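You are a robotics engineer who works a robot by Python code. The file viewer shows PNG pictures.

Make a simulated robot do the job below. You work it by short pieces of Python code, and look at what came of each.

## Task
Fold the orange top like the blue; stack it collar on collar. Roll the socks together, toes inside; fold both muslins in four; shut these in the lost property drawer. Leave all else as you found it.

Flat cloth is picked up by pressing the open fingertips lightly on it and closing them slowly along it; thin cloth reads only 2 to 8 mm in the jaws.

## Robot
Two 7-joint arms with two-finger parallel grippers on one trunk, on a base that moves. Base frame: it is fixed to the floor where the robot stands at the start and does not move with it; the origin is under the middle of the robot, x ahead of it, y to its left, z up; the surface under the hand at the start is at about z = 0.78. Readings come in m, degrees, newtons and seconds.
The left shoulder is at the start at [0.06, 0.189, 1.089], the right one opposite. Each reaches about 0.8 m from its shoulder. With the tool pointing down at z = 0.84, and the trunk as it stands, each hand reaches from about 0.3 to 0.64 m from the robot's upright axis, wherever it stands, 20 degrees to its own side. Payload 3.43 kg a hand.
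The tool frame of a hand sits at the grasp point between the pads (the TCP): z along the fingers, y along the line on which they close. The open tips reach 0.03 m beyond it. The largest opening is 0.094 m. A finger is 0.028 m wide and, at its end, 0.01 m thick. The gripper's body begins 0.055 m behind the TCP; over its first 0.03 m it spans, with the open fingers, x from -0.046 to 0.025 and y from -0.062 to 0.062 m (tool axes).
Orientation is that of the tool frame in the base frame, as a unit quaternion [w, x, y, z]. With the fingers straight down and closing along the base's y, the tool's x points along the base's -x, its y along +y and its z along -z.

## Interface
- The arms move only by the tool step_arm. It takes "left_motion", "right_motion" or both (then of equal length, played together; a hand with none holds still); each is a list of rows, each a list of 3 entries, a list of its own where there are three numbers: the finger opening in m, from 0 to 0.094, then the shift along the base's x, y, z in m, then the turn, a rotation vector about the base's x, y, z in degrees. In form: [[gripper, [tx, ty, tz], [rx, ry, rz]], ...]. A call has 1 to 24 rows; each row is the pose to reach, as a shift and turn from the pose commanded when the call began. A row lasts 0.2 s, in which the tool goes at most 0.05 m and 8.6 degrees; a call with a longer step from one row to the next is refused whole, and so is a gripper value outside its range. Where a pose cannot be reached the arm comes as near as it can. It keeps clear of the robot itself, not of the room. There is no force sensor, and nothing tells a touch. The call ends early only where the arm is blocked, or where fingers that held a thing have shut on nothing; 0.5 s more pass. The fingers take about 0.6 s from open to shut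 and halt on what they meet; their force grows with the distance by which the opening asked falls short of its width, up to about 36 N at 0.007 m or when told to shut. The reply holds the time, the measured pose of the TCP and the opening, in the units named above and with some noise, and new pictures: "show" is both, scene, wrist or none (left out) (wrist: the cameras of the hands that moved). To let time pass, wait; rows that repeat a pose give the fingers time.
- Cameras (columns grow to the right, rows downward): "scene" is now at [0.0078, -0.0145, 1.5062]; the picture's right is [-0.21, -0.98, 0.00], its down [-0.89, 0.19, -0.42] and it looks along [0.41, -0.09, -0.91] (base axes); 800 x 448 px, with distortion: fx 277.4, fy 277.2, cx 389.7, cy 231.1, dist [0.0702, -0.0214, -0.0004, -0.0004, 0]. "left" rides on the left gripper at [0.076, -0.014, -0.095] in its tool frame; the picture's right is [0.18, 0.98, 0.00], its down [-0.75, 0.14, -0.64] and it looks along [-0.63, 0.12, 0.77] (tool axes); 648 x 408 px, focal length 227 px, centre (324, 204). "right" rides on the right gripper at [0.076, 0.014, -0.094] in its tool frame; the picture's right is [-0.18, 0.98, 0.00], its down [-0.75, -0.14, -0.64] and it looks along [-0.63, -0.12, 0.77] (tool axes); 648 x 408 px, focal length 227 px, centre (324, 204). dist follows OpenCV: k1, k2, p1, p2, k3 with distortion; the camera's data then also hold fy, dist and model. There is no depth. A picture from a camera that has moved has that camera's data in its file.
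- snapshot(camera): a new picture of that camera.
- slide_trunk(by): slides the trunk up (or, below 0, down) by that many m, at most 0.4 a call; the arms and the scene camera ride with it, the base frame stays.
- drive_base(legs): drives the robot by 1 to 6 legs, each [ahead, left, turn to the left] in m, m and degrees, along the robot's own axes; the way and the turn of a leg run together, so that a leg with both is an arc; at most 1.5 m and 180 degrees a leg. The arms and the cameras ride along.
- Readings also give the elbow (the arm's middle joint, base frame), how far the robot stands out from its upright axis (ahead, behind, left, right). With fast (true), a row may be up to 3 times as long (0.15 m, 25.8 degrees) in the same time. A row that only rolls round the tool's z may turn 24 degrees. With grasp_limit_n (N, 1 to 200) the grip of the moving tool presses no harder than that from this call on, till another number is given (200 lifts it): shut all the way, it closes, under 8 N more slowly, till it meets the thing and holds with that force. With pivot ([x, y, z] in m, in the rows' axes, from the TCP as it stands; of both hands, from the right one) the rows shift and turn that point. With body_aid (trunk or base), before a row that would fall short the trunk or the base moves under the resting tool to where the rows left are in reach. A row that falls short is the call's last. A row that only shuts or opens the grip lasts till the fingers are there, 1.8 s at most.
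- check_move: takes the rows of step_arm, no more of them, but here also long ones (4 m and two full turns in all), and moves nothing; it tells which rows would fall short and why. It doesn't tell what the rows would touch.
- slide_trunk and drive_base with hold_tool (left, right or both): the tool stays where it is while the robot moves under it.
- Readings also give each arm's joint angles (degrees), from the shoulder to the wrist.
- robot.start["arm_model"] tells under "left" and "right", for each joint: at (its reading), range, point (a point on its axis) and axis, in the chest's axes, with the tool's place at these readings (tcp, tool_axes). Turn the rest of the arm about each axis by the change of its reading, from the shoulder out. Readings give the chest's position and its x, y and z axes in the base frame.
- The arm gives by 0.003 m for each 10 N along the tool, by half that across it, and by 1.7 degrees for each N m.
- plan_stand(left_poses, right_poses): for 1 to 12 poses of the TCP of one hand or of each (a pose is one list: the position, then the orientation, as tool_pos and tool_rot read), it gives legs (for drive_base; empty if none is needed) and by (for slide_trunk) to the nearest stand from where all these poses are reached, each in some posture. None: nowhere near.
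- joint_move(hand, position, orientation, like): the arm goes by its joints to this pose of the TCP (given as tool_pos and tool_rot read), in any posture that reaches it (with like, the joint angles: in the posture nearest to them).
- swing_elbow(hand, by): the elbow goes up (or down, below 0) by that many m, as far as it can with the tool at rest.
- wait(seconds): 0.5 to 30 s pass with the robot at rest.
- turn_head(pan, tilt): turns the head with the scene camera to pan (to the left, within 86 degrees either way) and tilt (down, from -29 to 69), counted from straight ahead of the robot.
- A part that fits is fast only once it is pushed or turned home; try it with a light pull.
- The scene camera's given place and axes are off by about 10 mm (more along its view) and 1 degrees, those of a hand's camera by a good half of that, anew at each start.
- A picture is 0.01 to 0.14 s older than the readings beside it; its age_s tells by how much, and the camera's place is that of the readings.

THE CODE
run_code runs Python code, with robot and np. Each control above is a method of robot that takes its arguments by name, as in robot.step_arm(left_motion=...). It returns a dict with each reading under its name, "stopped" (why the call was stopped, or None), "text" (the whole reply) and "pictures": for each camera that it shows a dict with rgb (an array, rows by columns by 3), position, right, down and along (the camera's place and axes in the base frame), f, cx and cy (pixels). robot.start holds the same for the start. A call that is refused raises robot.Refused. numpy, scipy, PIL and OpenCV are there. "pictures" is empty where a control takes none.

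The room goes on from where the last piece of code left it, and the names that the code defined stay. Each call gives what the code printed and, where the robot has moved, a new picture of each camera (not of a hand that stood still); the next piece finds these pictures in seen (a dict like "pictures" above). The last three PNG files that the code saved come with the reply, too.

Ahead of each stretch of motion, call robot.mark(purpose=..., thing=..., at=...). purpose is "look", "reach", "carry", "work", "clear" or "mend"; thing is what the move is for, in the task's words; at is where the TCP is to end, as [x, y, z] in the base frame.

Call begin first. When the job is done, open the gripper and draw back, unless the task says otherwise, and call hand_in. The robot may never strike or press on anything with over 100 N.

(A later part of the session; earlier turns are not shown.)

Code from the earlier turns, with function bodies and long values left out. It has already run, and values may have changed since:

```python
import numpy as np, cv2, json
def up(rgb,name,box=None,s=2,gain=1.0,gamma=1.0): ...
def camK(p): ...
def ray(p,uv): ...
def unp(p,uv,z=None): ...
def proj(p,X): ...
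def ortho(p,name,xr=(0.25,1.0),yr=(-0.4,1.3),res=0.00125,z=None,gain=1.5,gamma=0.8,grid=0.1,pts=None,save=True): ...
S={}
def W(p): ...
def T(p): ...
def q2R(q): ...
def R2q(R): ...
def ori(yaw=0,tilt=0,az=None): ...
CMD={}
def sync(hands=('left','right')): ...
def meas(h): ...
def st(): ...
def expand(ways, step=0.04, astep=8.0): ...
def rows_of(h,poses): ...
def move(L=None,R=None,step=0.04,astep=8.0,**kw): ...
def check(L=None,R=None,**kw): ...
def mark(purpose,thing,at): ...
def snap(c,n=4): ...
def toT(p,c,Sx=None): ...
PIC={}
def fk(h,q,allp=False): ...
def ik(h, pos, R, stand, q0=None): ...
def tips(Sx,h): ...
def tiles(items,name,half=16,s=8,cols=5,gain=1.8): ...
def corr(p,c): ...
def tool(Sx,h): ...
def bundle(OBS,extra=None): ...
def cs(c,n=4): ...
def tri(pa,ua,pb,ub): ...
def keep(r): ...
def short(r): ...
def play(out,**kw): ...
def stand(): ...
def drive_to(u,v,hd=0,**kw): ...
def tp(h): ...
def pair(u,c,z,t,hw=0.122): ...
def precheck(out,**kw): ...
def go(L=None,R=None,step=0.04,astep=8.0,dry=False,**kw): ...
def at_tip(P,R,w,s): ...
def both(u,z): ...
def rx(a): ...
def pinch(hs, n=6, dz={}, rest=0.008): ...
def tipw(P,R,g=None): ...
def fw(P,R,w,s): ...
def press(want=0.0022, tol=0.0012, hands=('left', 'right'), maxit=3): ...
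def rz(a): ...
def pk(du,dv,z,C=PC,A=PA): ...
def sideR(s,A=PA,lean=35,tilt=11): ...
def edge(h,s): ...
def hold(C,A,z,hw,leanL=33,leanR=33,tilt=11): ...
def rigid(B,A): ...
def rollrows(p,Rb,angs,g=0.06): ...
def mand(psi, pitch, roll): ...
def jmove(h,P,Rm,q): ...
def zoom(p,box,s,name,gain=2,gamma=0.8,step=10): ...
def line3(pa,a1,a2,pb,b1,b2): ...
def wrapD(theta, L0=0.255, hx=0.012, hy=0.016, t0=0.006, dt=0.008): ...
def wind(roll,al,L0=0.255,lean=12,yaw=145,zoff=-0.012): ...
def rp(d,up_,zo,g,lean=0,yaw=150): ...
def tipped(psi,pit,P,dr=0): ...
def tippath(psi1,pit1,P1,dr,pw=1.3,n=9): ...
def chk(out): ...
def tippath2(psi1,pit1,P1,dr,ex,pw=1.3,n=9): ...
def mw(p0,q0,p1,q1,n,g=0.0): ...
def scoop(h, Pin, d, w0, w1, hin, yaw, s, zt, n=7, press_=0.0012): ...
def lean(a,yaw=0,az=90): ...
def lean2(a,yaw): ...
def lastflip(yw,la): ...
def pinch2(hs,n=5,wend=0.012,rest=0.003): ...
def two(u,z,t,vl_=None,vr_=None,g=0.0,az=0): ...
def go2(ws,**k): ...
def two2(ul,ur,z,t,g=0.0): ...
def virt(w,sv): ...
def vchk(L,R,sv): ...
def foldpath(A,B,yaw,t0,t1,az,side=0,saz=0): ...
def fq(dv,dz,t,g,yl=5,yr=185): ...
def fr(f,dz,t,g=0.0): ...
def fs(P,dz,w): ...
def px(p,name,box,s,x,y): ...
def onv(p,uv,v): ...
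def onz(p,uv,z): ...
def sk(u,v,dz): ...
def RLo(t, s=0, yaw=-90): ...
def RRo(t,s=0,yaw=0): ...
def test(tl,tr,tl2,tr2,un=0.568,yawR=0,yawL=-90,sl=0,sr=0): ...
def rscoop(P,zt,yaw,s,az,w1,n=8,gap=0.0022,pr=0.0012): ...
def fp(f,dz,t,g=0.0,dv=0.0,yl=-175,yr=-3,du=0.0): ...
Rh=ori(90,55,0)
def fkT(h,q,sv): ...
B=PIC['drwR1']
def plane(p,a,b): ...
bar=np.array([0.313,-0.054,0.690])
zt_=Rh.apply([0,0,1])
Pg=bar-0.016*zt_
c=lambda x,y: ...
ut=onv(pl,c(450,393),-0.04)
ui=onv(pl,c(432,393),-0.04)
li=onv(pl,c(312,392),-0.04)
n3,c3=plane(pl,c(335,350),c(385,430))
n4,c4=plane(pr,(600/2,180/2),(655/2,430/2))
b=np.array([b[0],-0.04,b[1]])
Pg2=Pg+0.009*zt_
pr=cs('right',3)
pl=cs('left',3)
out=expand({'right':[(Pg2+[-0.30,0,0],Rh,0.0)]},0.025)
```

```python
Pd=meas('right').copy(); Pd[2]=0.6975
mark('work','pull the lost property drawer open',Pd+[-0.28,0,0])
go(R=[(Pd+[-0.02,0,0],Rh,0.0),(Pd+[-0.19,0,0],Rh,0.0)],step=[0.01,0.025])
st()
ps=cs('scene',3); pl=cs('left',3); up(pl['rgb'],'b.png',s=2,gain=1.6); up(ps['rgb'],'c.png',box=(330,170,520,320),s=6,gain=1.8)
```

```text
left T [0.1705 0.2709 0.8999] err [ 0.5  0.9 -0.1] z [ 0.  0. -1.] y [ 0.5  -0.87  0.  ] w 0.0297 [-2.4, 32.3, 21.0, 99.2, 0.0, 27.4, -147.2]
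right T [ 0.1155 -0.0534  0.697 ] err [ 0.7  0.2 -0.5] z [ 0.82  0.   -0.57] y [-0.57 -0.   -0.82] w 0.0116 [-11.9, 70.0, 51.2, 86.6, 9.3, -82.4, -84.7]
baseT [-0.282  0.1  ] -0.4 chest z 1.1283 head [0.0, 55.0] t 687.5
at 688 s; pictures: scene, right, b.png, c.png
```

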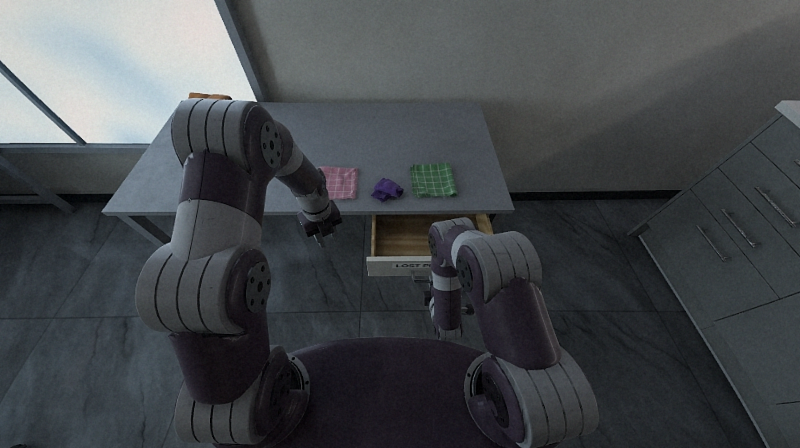

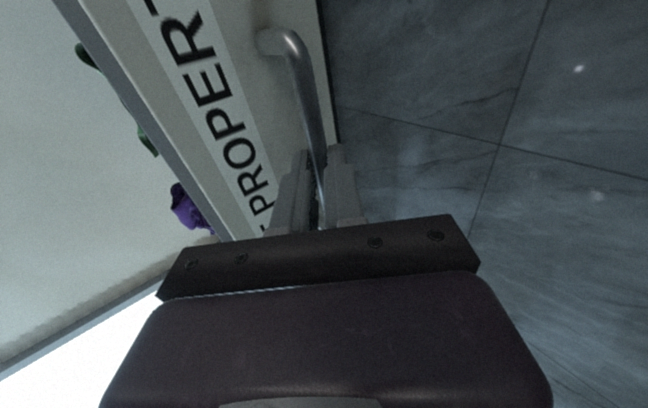

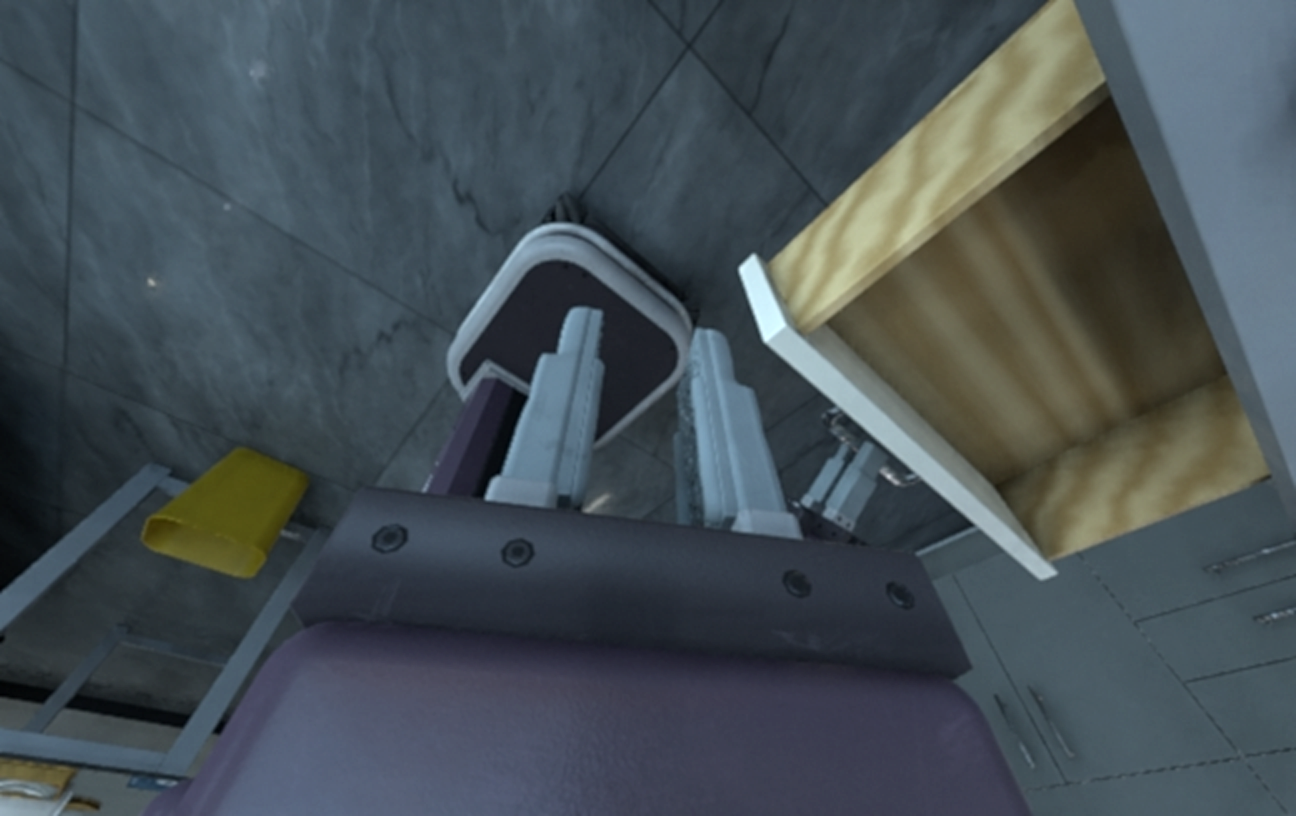

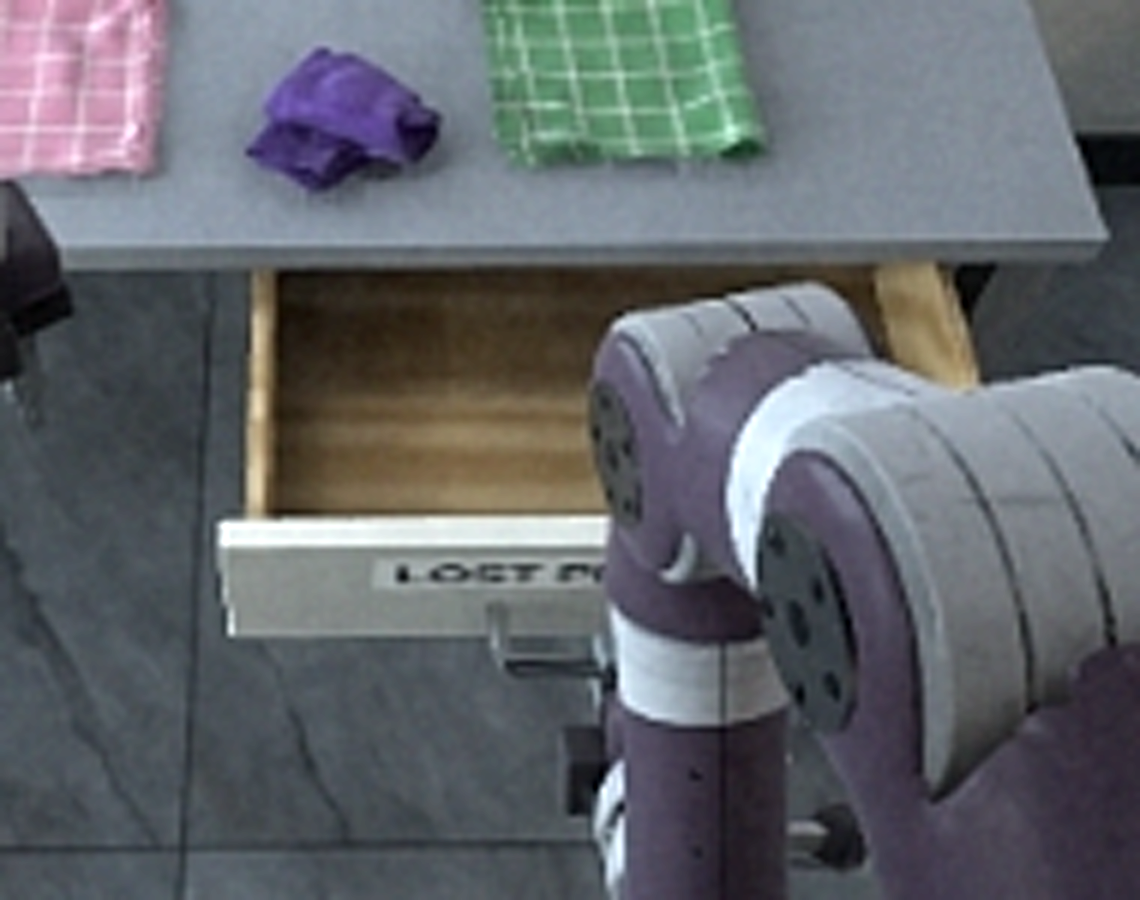

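```python
def pullstep(d):
    go(R=[(CMD['right'][0]+[-d,0,0],Rh,0.0)],step=0.0075)
    e=(meas('right')-CMD['right'][0])*1000
    print('out',round(Pd[0]-meas('right')[0],3),np.round(e,1),S['right_width']); return e[0]<2.2 and S['right_width']>0.009
for i in range(3):
    if not pullstep(0.015): break
ps=cs('scene',3); up(ps['rgb'],'c.png',box=(330,170,520,320),s=6,gain=1.8)
```

```text
out 0.204 [ 1.3  0.4 -0.6] 0.0116
out 0.218 [ 1.9  0.6 -0.8] 0.0116
out 0.233 [ 1.8  0.8 -0.5] 0.0116
at 690 s; pictures: scene, right, c.png
```

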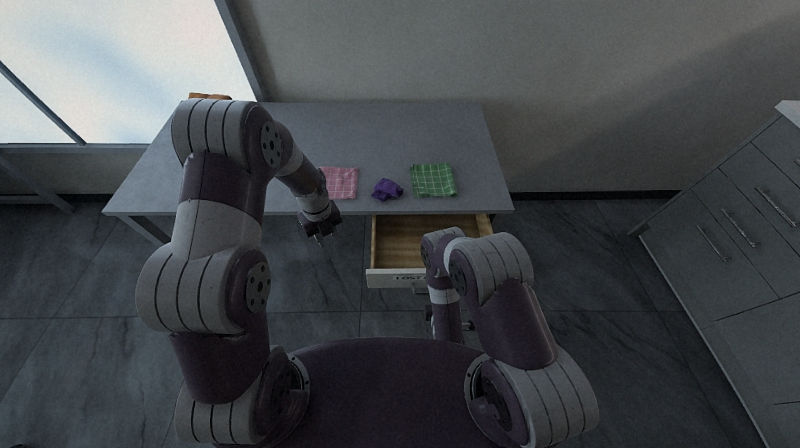

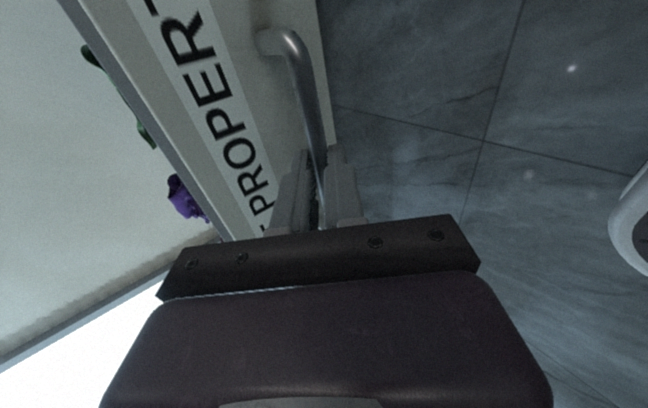

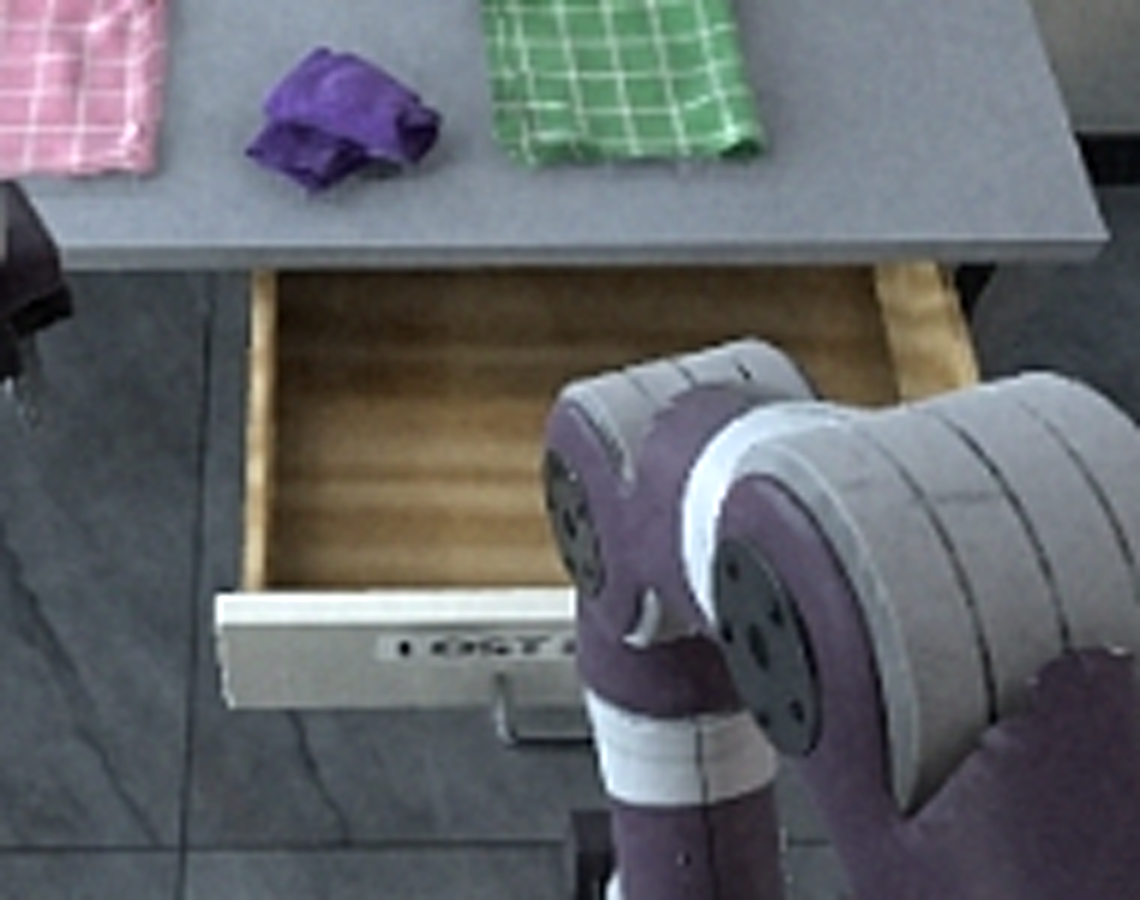

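```python
def pullstep(d):
    go(R=[(CMD['right'][0]+[-d,0,0],Rh,0.0)],step=0.0075)
    e=(meas('right')-CMD['right'][0])*1000
    print('out',round(Pd[0]-meas('right')[0],3),np.round(e,1),S['right_width']); return e[0]<3.0 and S['right_width']>0.009
for i in range(5):
    if not pullstep(0.015): break
st()
ps=cs('scene',3); up(ps['rgb'],'c.png',box=(330,170,520,320),s=6,gain=1.8)
```

```text
out 0.249 [ 1.3  0.6 -0.9] 0.0116
out 0.263 [ 1.8  0.7 -1.1] 0.0116
out 0.278 [ 1.9  1.2 -1.1] 0.0116
out 0.293 [ 2.2  1.2 -1.5] 0.0116
out 0.308 [ 1.6  1.7 -1.6] 0.0116
left T [0.1707 0.2712 0.8997] err [ 0.7  1.2 -0.3] z [ 0.  0. -1.] y [ 0.5  -0.87  0.  ] w 0.0297 [-2.4, 32.4, 21.0, 99.1, 0.0, 27.4, -147.2]
right T [-0.0037 -0.0519  0.6959] err [ 1.6  1.7 -1.6] z [ 0.82  0.   -0.57] y [-0.57  0.   -0.82] w 0.0116 [-36.2, 75.8, 63.1, 87.5, 28.7, -95.2, -64.7]
baseT [-0.282  0.1  ] -0.4 chest z 1.1284 head [0.0, 55.0] t 693.9
at 694 s; pictures: scene, right, c.png
```

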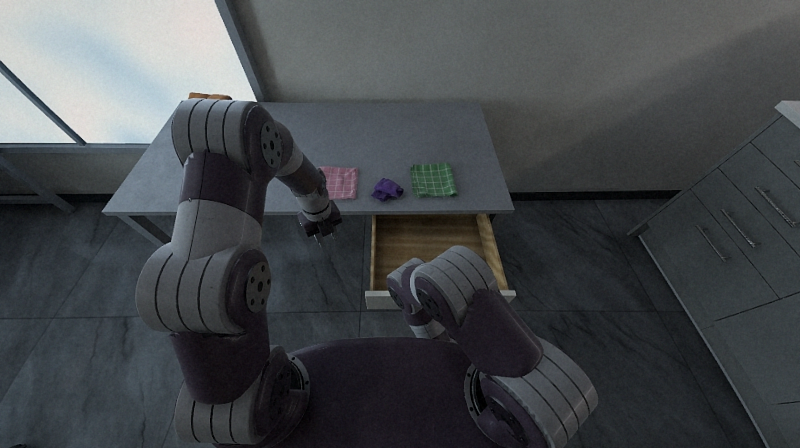

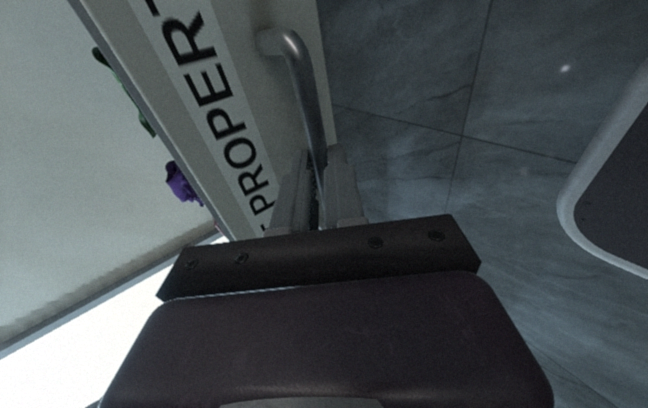

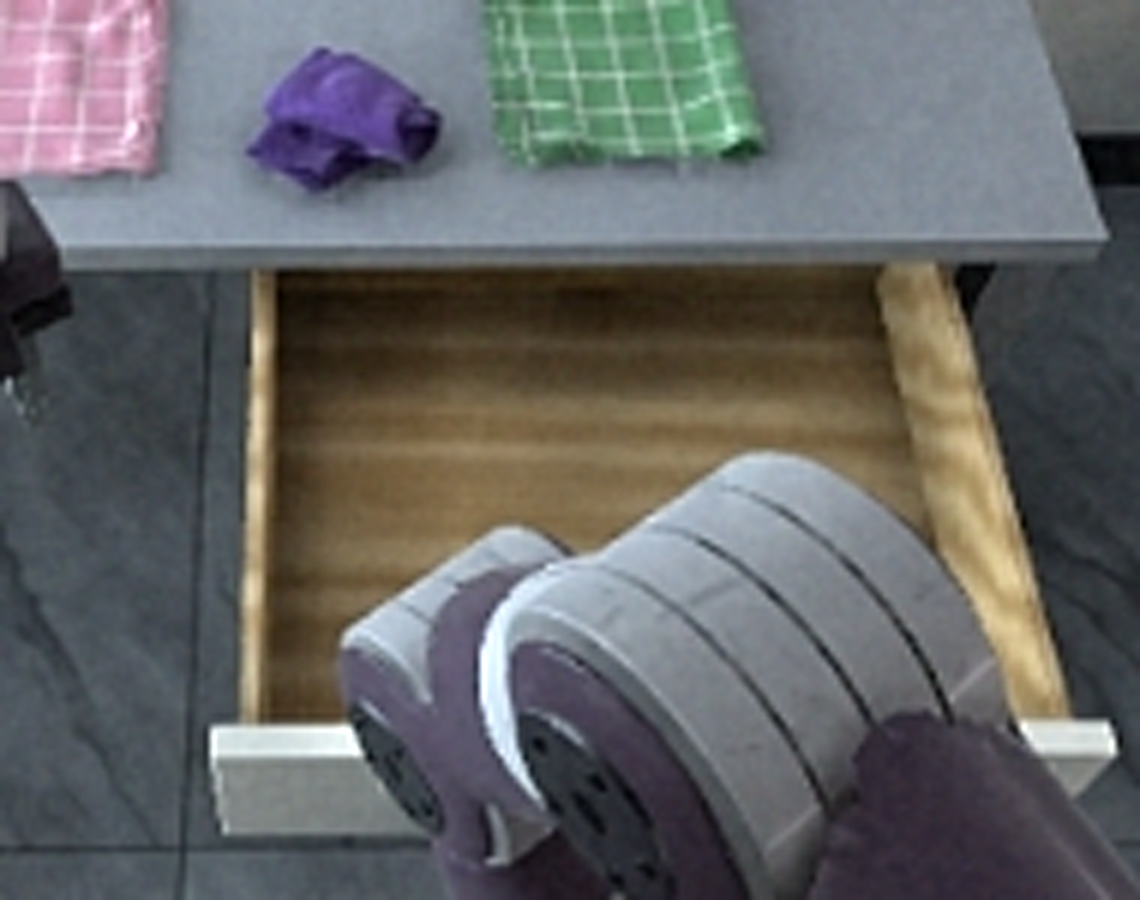

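```python
ps=cs('scene',6); pl=cs('left',5); PIC['drwS']=ps; PIC['drwL']=pl
up(pl['rgb'],'a.png',box=(280,0,648,330),s=3,gain=1.6); up(ps['rgb'],'b.png',box=(355,200,525,320),s=7,gain=1.9)
Pdraw_end=CMD['right'][0].copy()
```

```text
at 694 s; pictures: a.png, b.png
```

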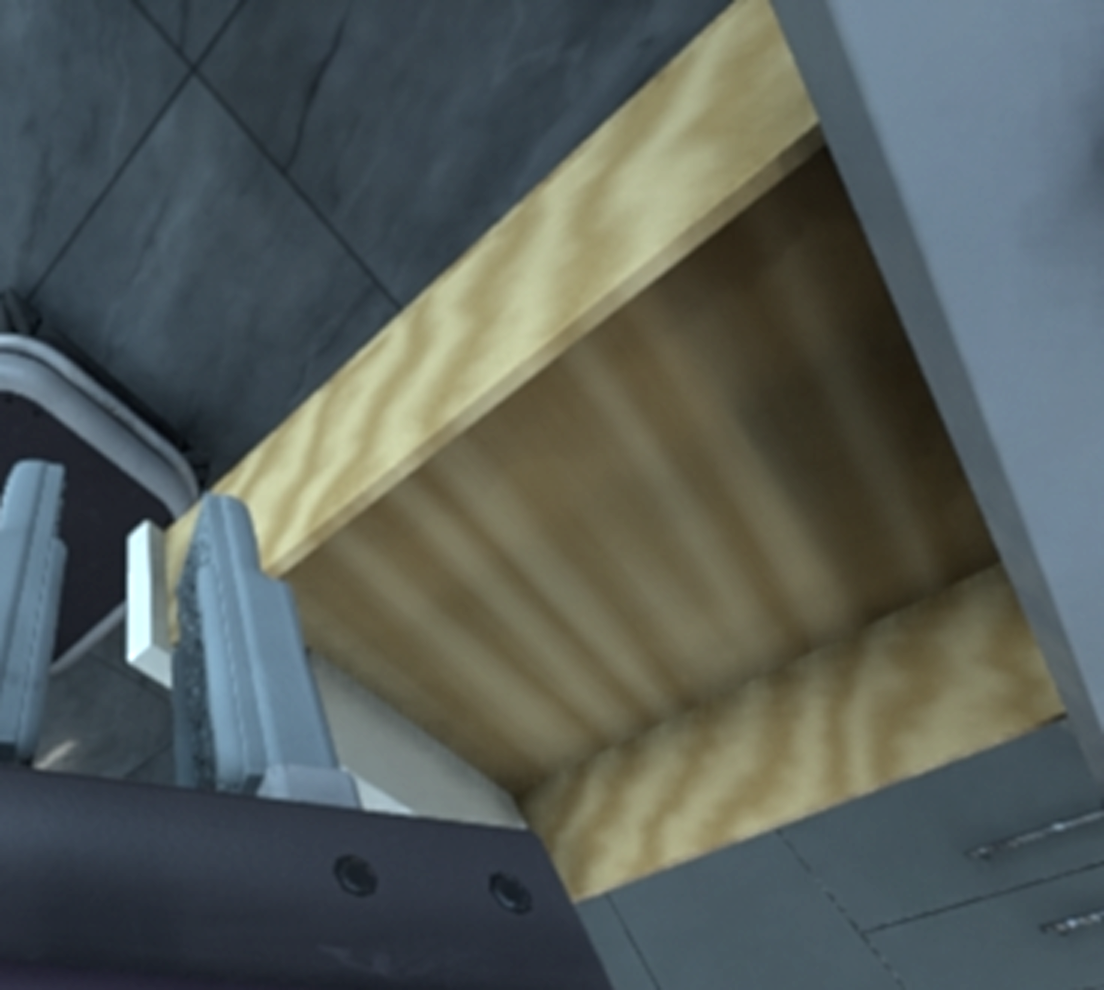

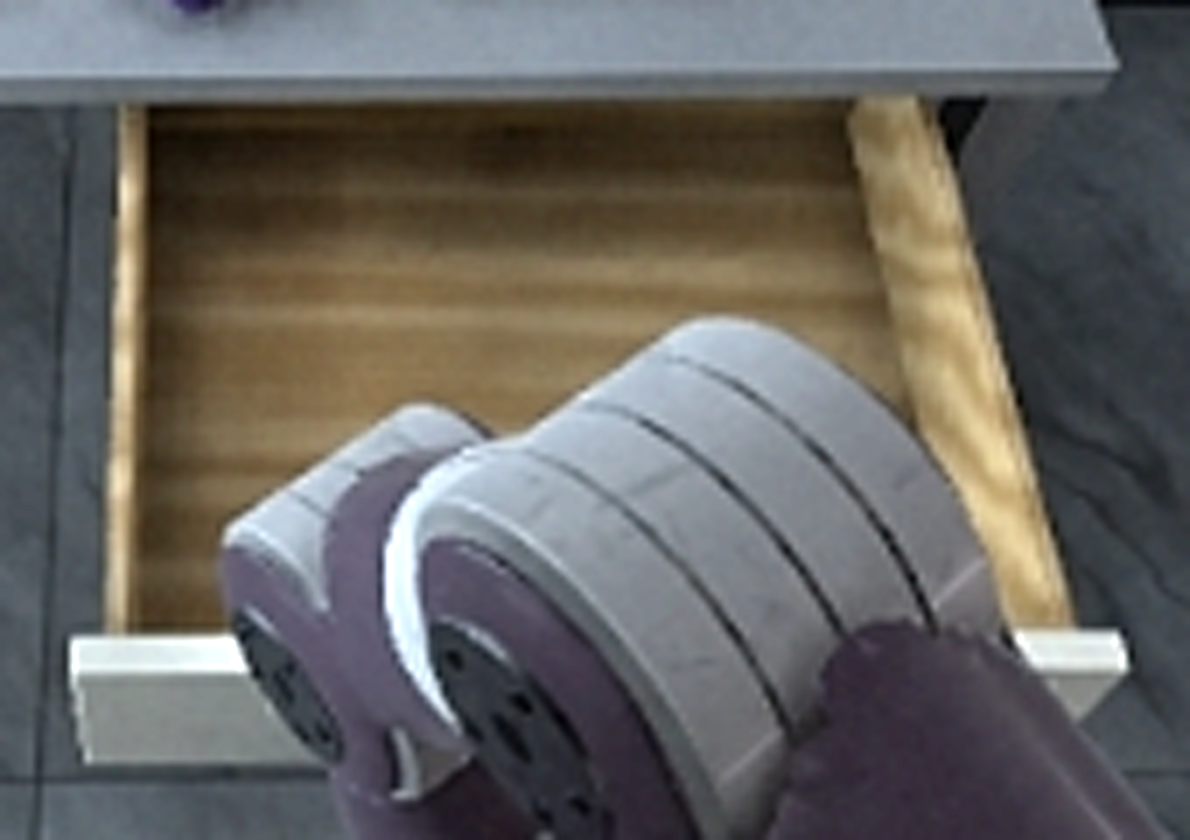

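```python
cl=lambda x,y:(280+x/3,y/3); csn=lambda x,y:(355+x/7,200+y/7)
def lineU(a1,a2,b1,b2,u=0.22):
    n1,c1=plane(pl,cl(*a1),cl(*a2)); n2,c2=plane(ps,csn(*b1),csn(*b2))
    return np.linalg.solve([[n1[1],n1[2]],[n2[1],n2[2]]],[c1-n1[0]*u,c2-n2[0]*u])
print('right wall/floor v,z',lineU((520,792),(1000,562),(848,125),(915,420)))
print('right wall top outer',lineU((578,902),(1066,717),(925,110),(1075,625)))
print('left wall top outer',lineU((272,570),(820,122),(120,110),(108,625)))
print('left wall top inner',lineU((285,577),(826,143),(143,110),(130,625)))
print('front top-left outer',tri(pl,cl(128,660),ps,csn(72,675)),'inner',tri(pl,cl(158,643),ps,csn(72,637)),'bottom',tri(pl,cl(128,535),ps,csn(85,762)))
print('front-right floor corner',onz(pl,cl(515,795),0.655),'back-right',onz(ps,csn(848,125),0.655), 'back-left',onz(ps,csn(150,130),0.655))
print('table edge',onz(ps,csn(600,76),0.775),onz(pl,cl(960,350),0.775))
```

```text
right wall/floor v,z [-0.25697223  0.64389385]
right wall top outer [-0.2639128   0.73983863]
left wall top outer [0.15399307 0.74231222]
left wall top inner [0.14345444 0.73810544]
front top-left outer (array([0.04956499, 0.16815654, 0.75061663]), np.float64(0.004883011301012671)) inner (array([0.0676079 , 0.16702499, 0.75108458]), np.float64(0.0003498593218591615)) bottom (array([0.04947274, 0.16993672, 0.63940878]), np.float64(0.00483555150467958))
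front-right floor corner [ 0.07200592 -0.24075225  0.655     ] back-right [ 0.4118079  -0.25248574  0.655     ] back-left [0.41054071 0.14468128 0.655     ]
table edge [ 0.35401752 -0.08758514  0.775     ] [0.34775919 0.07568144 0.775     ]
at 694 s; pictures: none, as the robot has not moved
```

```python
sv=stand(); p0=CMD['right'][0]
pa=p0-0.035*zt_; pb=np.array([-0.01,-0.054,0.82]); Rb=ori(80,40,0)
out=expand({'right':[(p0,Rh,0.034),(pa,Rh,0.034),(pb,Rb,0.034)]},0.035); print(chk(out))
qb,e,ea=ik('right',pb,Rb,sv); print(np.round(qb),e,ea)
Pr=np.array([sv[0]+0.43,sv[1],0.89]); qr,e,ea=ik('right',Pr,ori(0,0),sv,[-25,33,19,110,0,20,20]); print(np.round(qr),e,ea)
for f in np.linspace(0,1,7):
    a,b,P=fkT('right',qb+(qr-qb)*f,sv); print(np.round(a,3),np.round(b[:,2],2),'elbow',np.round(P[3],2),'wrist',np.round(P[5],2))
print(ik('left',[sv[0]+0.55,sv[1],0.89],ori(-180,0),sv), ik('left',[sv[0]+0.55,sv[1],0.81],ori(-180,0),sv))
print(chk(expand({'left':[([sv[0]+0.55,sv[1],0.89],ori(-179,0),0.03),([sv[0]+0.55,sv[1],0.808],ori(-179,0),0.03)]})))
```

```text
(False, "right hand would fall short: row 2, 3, 4, 5, 6 (row 2: the arm would meet the robot's body; short by 0.029 m and 0.0 degrees; the last pose is in reach with the trunk moved by 0.15 m; with body_aid the robot looks for a place from which the rows are in reach)")
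[-24.  42.  56. 128.  15. -84. -63.] 0.00012864349865063875 0.0
[-28.  41.  13.  97.   0.  29.  27.] 3.467516293922108e-06 0.0
[-0.01  -0.054  0.82 ] [ 0.64 -0.   -0.77] elbow [0.02 0.02 1.19] wrist [-0.14 -0.05  0.98]
[ 0.019 -0.025  0.793] [ 0.54  0.03 -0.84] elbow [0.02 0.02 1.21] wrist [-0.09 -0.03  0.97]
[0.05  0.008 0.781] [ 0.43  0.06 -0.9 ] elbow [0.02 0.02 1.23] wrist [-0.04 -0.    0.97]
[0.079 0.04  0.785] [ 0.31  0.08 -0.95] elbow [0.02 0.03 1.25] wrist [0.01 0.02 0.98]
[0.106 0.068 0.805] [ 0.2   0.08 -0.98] elbow [0.02 0.03 1.27] wrist [0.07 0.05 1.01]
[0.13  0.089 0.841] [ 0.09  0.06 -0.99] elbow [0.01 0.03 1.29] wrist [0.11 0.08 1.04]
[0.148 0.1   0.89 ] [ 0.  0. -1.] elbow [0.   0.03 1.31] wrist [0.15 0.1  1.1 ]
(array([-2.08298305e+01,  5.80936731e+01,  7.88722201e+00,  6.50560587e+01,
        3.51004697e-02,  4.90388822e+01, -1.58793892e+02]), np.float64(1.778904253332789e-05), np.float64(0.0)) (array([-2.08341545e+01,  7.08021035e+01,  3.66763892e+00,  6.29964872e+01,
        3.98405875e-02,  4.26097040e+01, -1.58796035e+02]), np.float64(4.437835753219818e-05), np.float64(0.0))
(True, 'every row is in reach')
at 694 s; pictures: scene
```

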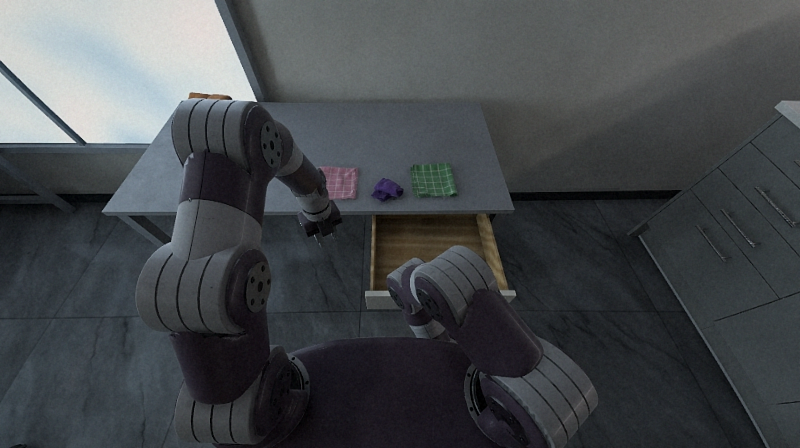

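```python
tip0=p0+0.03*zt_; print('tip',tip0)
Ra=ori(90,44,0); Rb=ori(88,25,0); Rc=ori(70,12,0)
ways=[(p0,Rh,0.03),tipw(tip0+[-0.013,0,0.016],Ra,0.03),tipw(tip0+[-0.018,0,0.06],Rb,0.03),tipw(tip0+[0.0,0.0,0.12],Rc,0.03)]
print(chk(expand({'right':ways},0.035)))
for w in ways: print(np.round(ik('right',w[0],w[1],sv)[0]))
for extra in ([(Pr,ori(0,0),0.03)],[([0.08,-0.07,0.87],ori(50,5,0),0.03),(Pr,ori(0,0),0.03)],[([0.07,-0.02,0.87],ori(50,0,0),0.03),(Pr,ori(0,0),0.03)]):
    print(chk(expand({'right':ways+extra},0.04)))
```

```text
tip [ 0.01929211 -0.05361218  0.68029271]
(False, "right hand would fall short: row 4, 5, 6, 7, 8, 9 (row 4: the arm would meet the robot's body; short by 0.008 m and 3.0 degrees; another posture of the arm reaches the last pose; with body_aid the robot looks for a place from which the rows are in reach)")
[-38.  76.  63.  88.  30. -95. -64.]
[-30.  64.  63. 100.  20. -88. -69.]
[-17.  39.  60. 116.   8. -59. -77.]
[-11.  32.  34. 132.   4. -29. -64.]
(False, "right hand would fall short: row 4, 5, 6, 7, 8, 9, 10, 11, 12, 13, 14, 15, 16, 17, 18 (row 4: the arm would meet the robot's body; short by 0.008 m and 3.0 degrees; another posture of the arm reaches the last pose; with body_aid the robot looks for a place from which the rows are in reach)")
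(False, "right hand would fall short: row 4, 5, 6, 7, 8, 9, 10, 11, 12, 13, 14, 15, 16, 17, 18, 19 (row 4: the arm would meet the robot's body; short by 0.008 m and 3.0 degrees; another posture of the arm reaches the last pose; with body_aid the robot looks for a place from which the rows are in reach)")
(False, "right hand would fall short: row 4, 5, 6, 7, 8, 9, 10, 11, 12, 13, 14, 15, 16, 17, 18, 19 (row 4: the arm would meet the robot's body; short by 0.008 m and 3.0 degrees; another posture of the arm reaches the last pose; with body_aid the robot looks for a place from which the rows are in reach)")
at 694 s; pictures: scene
```

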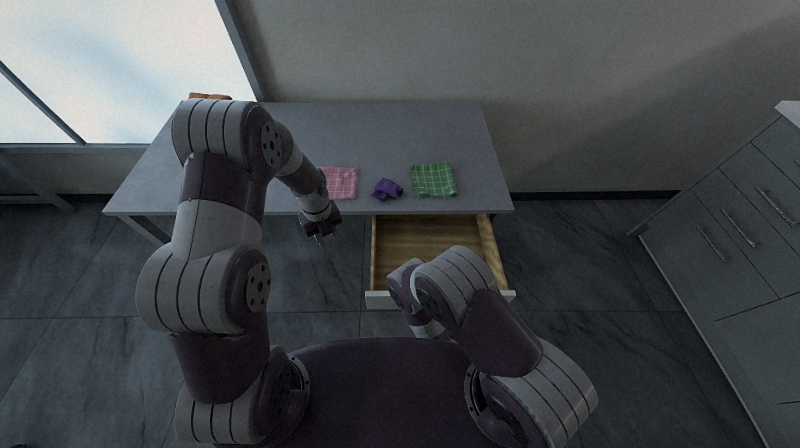

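```python
Ra=ori(90,36,0); Rb=ori(88,22,0); Rc=ori(70,10,0)
ways=[(p0,Rh,0.03),tipw(tip0+[-0.005,0,0.003],Ra,0.03),tipw(tip0+[-0.014,0,0.035],Rb,0.03),tipw(tip0+[-0.005,0.0,0.11],Rc,0.03)]
print(chk(expand({'right':ways},0.035)))
for extra in ([(Pr,ori(0,0),0.03)],[([0.08,-0.07,0.87],ori(50,5,0),0.03),(Pr,ori(0,0),0.03)],[([0.07,-0.02,0.87],ori(50,0,0),0.03),(Pr,ori(0,0),0.03)],[([0.06,-0.06,0.86],ori(50,0,0),0.03),(Pr,ori(0,0),0.03)]):
    print(chk(expand({'right':ways+extra},0.04)))
qc,e,ea=ik('right',ways[-1][0],ways[-1][1],sv,[-11,32,34,132,4,-29,-64]); print(np.round(qc))
for f in np.linspace(0,1,7):
    a,b,P=fkT('right',qc+(qr-qc)*f,sv); print(np.round(a,3),np.round(b[:,2],2))
```

```text
(False, "right hand would fall short: row 5, 6, 7, 8, 9 (row 5: the arm would meet the robot's body; short by 0.004 m and 2.0 degrees; another posture of the arm reaches the last pose; with body_aid the robot looks for a place from which the rows are in reach)")
(False, "right hand would fall short: row 5, 6, 7, 8, 9, 10, 11, 12, 13, 14, 16, 17, 18 (row 5: the arm would meet the robot's body; short by 0.004 m and 2.0 degrees; another posture of the arm reaches the last pose; with body_aid the robot looks for a place from which the rows are in reach)")
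(False, "right hand would fall short: row 5, 6, 7, 8, 9, 10, 11, 12, 13, 14, 15, 16, 17, 18, 19 (row 5: the arm would meet the robot's body; short by 0.004 m and 2.0 degrees; another posture of the arm reaches the last pose; with body_aid the robot looks for a place from which the rows are in reach)")
(False, "right hand would fall short: row 5, 6, 7, 8, 9, 10, 11, 12, 13, 14, 15, 16, 17, 18, 19 (row 5: the arm would meet the robot's body; short by 0.004 m and 2.0 degrees; another posture of the arm reaches the last pose; with body_aid the robot looks for a place from which the rows are in reach)")
(False, "right hand would fall short: row 5, 6, 7, 8, 9, 10, 11, 12, 13, 14, 15, 16, 17, 18, 19 (row 5: the arm would meet the robot's body; short by 0.004 m and 2.0 degrees; another posture of the arm reaches the last pose; with body_aid the robot looks for a place from which the rows are in reach)")
[-11.  34.  34. 131.   4. -28. -63.]
[ 0.009 -0.054  0.82 ] [ 0.17  0.   -0.98]
[ 0.038 -0.032  0.819] [ 0.14  0.02 -0.99]
[ 0.066 -0.009  0.823] [ 0.11  0.02 -0.99]
[0.092 0.017 0.832] [ 0.08  0.03 -1.  ]
[0.114 0.044 0.847] [ 0.05  0.02 -1.  ]
[0.133 0.072 0.866] [ 0.02  0.01 -1.  ]
[0.148 0.1   0.89 ] [ 0.  0. -1.]
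at 694 s; pictures: scene
```

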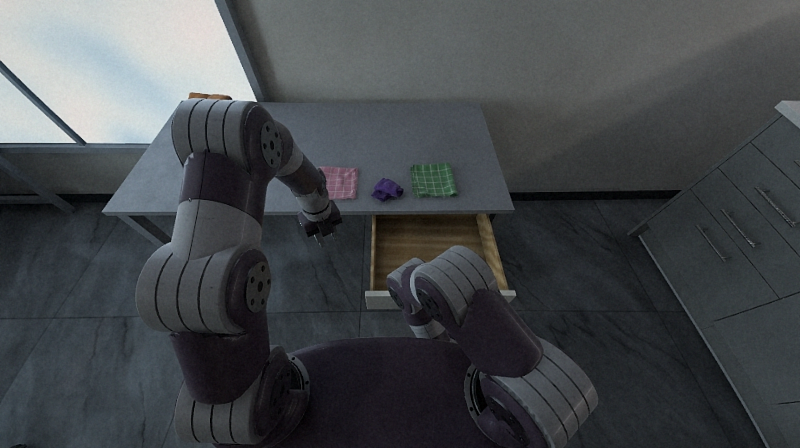

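```python
for ta,tb in ((24,12),(18,8),(14,5)):
    ways=[(p0,Rh,0.028),tipw(tip0+[-0.006,0,0.004],ori(90,ta,0),0.028),tipw(tip0+[-0.012,0,0.04],ori(90,tb,0),0.028),tipw(tip0+[-0.005,0.0,0.11],ori(75,0,0),0.03)]
    print(ta,tb,chk(expand({'right':ways},0.035))[1][:150])
    print('   ',chk(expand({'right':ways+[(Pr,ori(0,0),0.03)]},0.04))[1][:150])
```

```text
24 12 every row is in reach
    every row is in reach
18 8 every row is in reach
    every row is in reach
14 5 every row is in reach
    every row is in reach
at 694 s; pictures: scene
```

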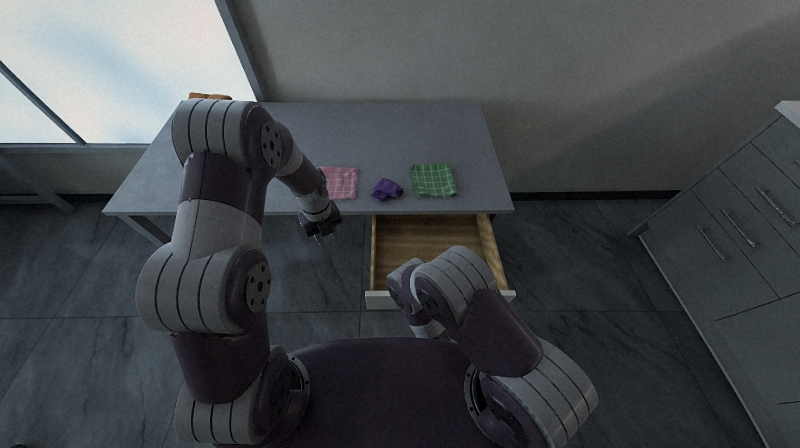

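```python
mark('clear','handle of the lost property drawer',tip0+[-0.005,0,0.14])
ways=[(p0,Rh,0.028),tipw(tip0+[-0.006,0,0.004],ori(90,22,0),0.028),tipw(tip0+[-0.012,0,0.04],ori(90,9,0),0.028),tipw(tip0+[-0.005,0.0,0.11],ori(75,0,0),0.03)]
go(R=ways,step=0.035)
st()
mark('reach','pink muslin',[0.43,0.36,0.89])
go2([(([0.25,0.24,0.90],ori(-165,0),0.034),([0.11,0.02,0.875],ori(25,0),0.034)),(([sv[0]+0.548,sv[1],0.89],ori(-179,0),0.034),(Pr,ori(0,0),0.034))],step=0.04)
st()
```

```text
left T [0.1705 0.2708 0.8998] err [ 0.5  0.8 -0.2] z [ 0.  0. -1.] y [ 0.5  -0.87  0.  ] w 0.0297 [-2.4, 32.4, 21.0, 99.0, 0.0, 27.4, -147.3]
right T [ 0.0141 -0.0535  0.8204] err [-0.2  0.1  0.1] z [-0. -0. -1.] y [-0.97  0.26 -0.  ] w 0.0308 [-8.9, 33.3, 31.1, 124.6, 0.8, -9.1, -67.3]
baseT [-0.282  0.1  ] -0.4 chest z 1.1284 head [0.0, 55.0] t 697.2
left T [0.2664 0.1008 0.8894] err [ 0.5  0.4 -0.6] z [-0.  0. -1.] y [ 0.02 -1.   -0.  ] w 0.0327 [-21.0, 57.5, 8.6, 64.9, -0.3, 49.2, -157.6]
right T [0.1481 0.1007 0.8903] err [0.2 0.4 0.3] z [ 0. -0. -1.] y [ 0.  1. -0.] w 0.0338 [-27.7, 41.7, 10.8, 98.6, -0.6, 28.8, 28.0]
baseT [-0.282  0.1  ] -0.4 chest z 1.1284 head [0.0, 55.0] t 699.9
at 700 s; pictures: scene, right, left
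```

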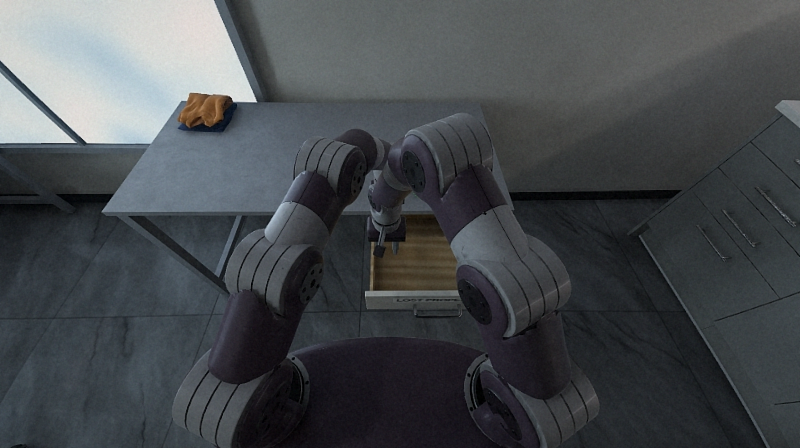

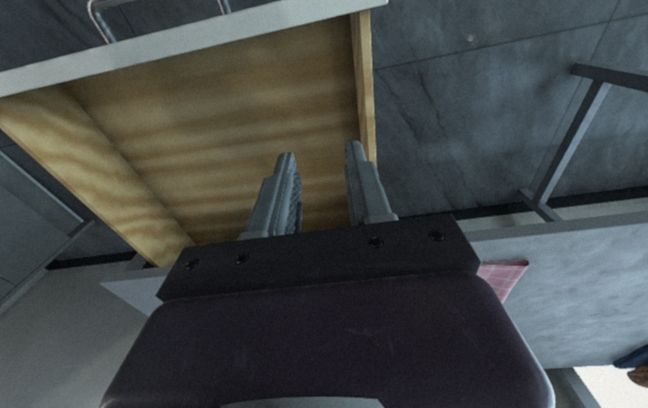

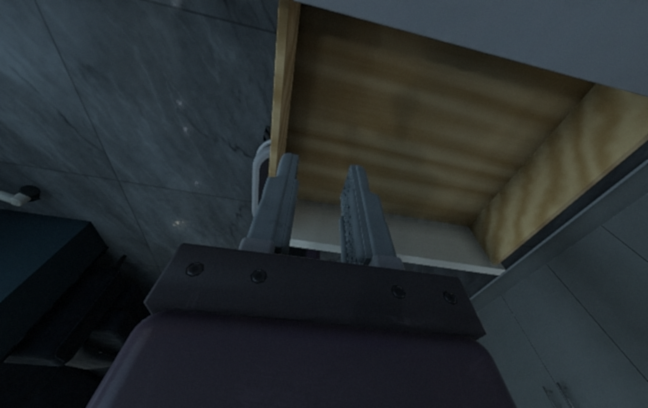

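```python
pr=cs('right',5); pl=cs('left',5); PIC['inR']=pr; PIC['inL']=pl
up(pr['rgb'],'a.png',box=(0,0,420,300),s=3,gain=1.5); up(pl['rgb'],'b.png',box=(250,0,648,300),s=3,gain=2.3)
print(np.round(onz(pl,(30,192),0),2))
```

```text
[-0.75  1.58  0.  ]
at 700 s; pictures: a.png, b.png
```

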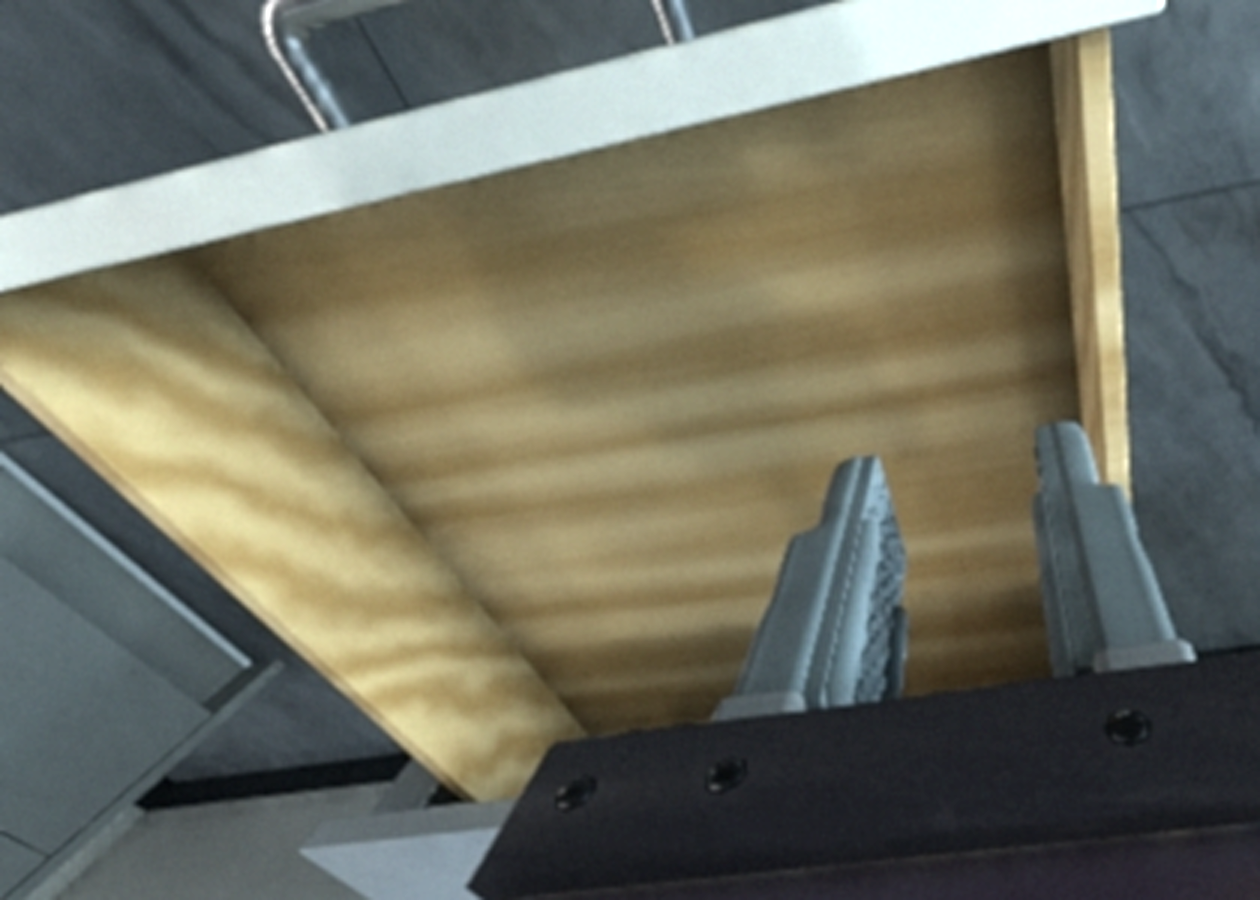

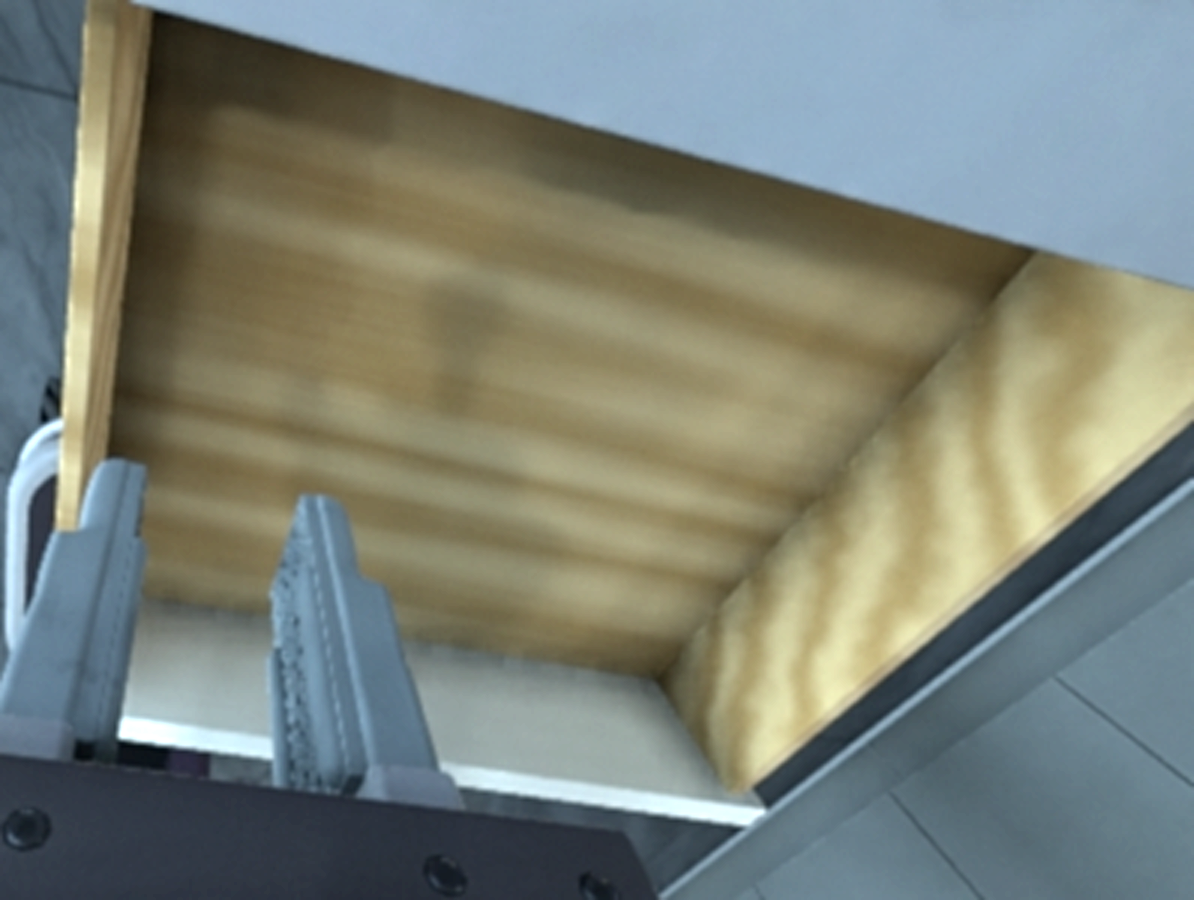

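```python
cl=lambda x,y:(250+x/3,y/3); cr=lambda x,y:(x/3,y/3)
def onu(p,uv,u):
    o,d=ray(p,np.array(uv,float)); d=d[0]; return o+d*(u-o[0])/d[0]
# front panel top inner edge: line along v seen by both
n1,c1=plane(pl,cl(125,718),cl(765,808)); n2,c2=plane(pr,cr(0,292),cr(1160,14))
uz=np.linalg.solve([[n1[0],n1[2]],[n2[0],n2[2]]],[c1,c2]); print('panel top inner',uz)
print('floor at panel',onu(pl,cl(160,601),uz[0]),onu(pl,cl(660,680),uz[0]))
for p,top,bot in((pl,cl(1000,555),cl(850,462)),(pr,cr(200,537),cr(400,505))):
    a=onz(p,top,0.740); print('wall top inner',np.round(a,3),'floor',np.round(onv(p,bot,a[1]),3),np.round(onv(p,bot,-0.254),3))
print('left wall',onz(pl,cl(100,250),0.74),onz(pl,cl(127,250),0.65),onz(pr,cr(1090,230),0.74),onz(pr,cr(1064,230),0.65))
print('table edge',onz(pl,cl(600,130),0.775))
```

```text
panel top inner [0.07458237 0.75700245]
floor at panel [0.07458237 0.10333485 0.6606357 ] [ 0.07458237 -0.24533879  0.65604589]
wall top inner [ 0.246 -0.25   0.74 ] floor [ 0.242 -0.25   0.649] [ 0.241 -0.254  0.645]
wall top inner [ 0.177 -0.259  0.74 ] floor [ 0.218 -0.259  0.645] [ 0.216 -0.254  0.649]
left wall [0.28537444 0.14769397 0.74      ] [0.26512971 0.14717946 0.65      ] [0.12475066 0.1457339  0.74      ] [0.14133569 0.14432405 0.65      ]
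table edge [0.34819032 0.02108005 0.775     ]
at 700 s; pictures: none, as the robot has not moved
```

```python
ZFL,ZFR=0.655,0.659
mark('reach','pink muslin',[0.43,0.36,0.89])
drive_to(0.0,0.355)
st()
pr=cs('right',5); pl=cs('left',5)
ortho(pr,'a.png',xr=(0.36,0.62),yr=(0.16,0.46),res=0.0004,z=0.785,grid=0.02,gain=1.3); ortho(pl,'b.png',xr=(0.36,0.62),yr=(0.16,0.46),res=0.0004,z=0.783,grid=0.02,gain=1.5)
```

```text
left T [0.5504 0.3616 0.8893] err [0. 0. 0.] z [-0. -0. -1.] y [ 0.02 -1.    0.  ] w 0.0327 [-20.9, 57.4, 8.6, 65.0, 0.0, 49.0, -157.8]
right T [0.4319 0.3603 0.8898] err [0. 0. 0.] z [ 0. -0. -1.] y [-0.  1. -0.] w 0.0338 [-27.5, 41.6, 10.8, 98.7, -0.4, 28.6, 27.6]
baseT [0.002 0.363] 0.3 chest z 1.1284 head [0.0, 55.0] t 702.7
at 703 s; pictures: scene, right, left, a.png, b.png
```

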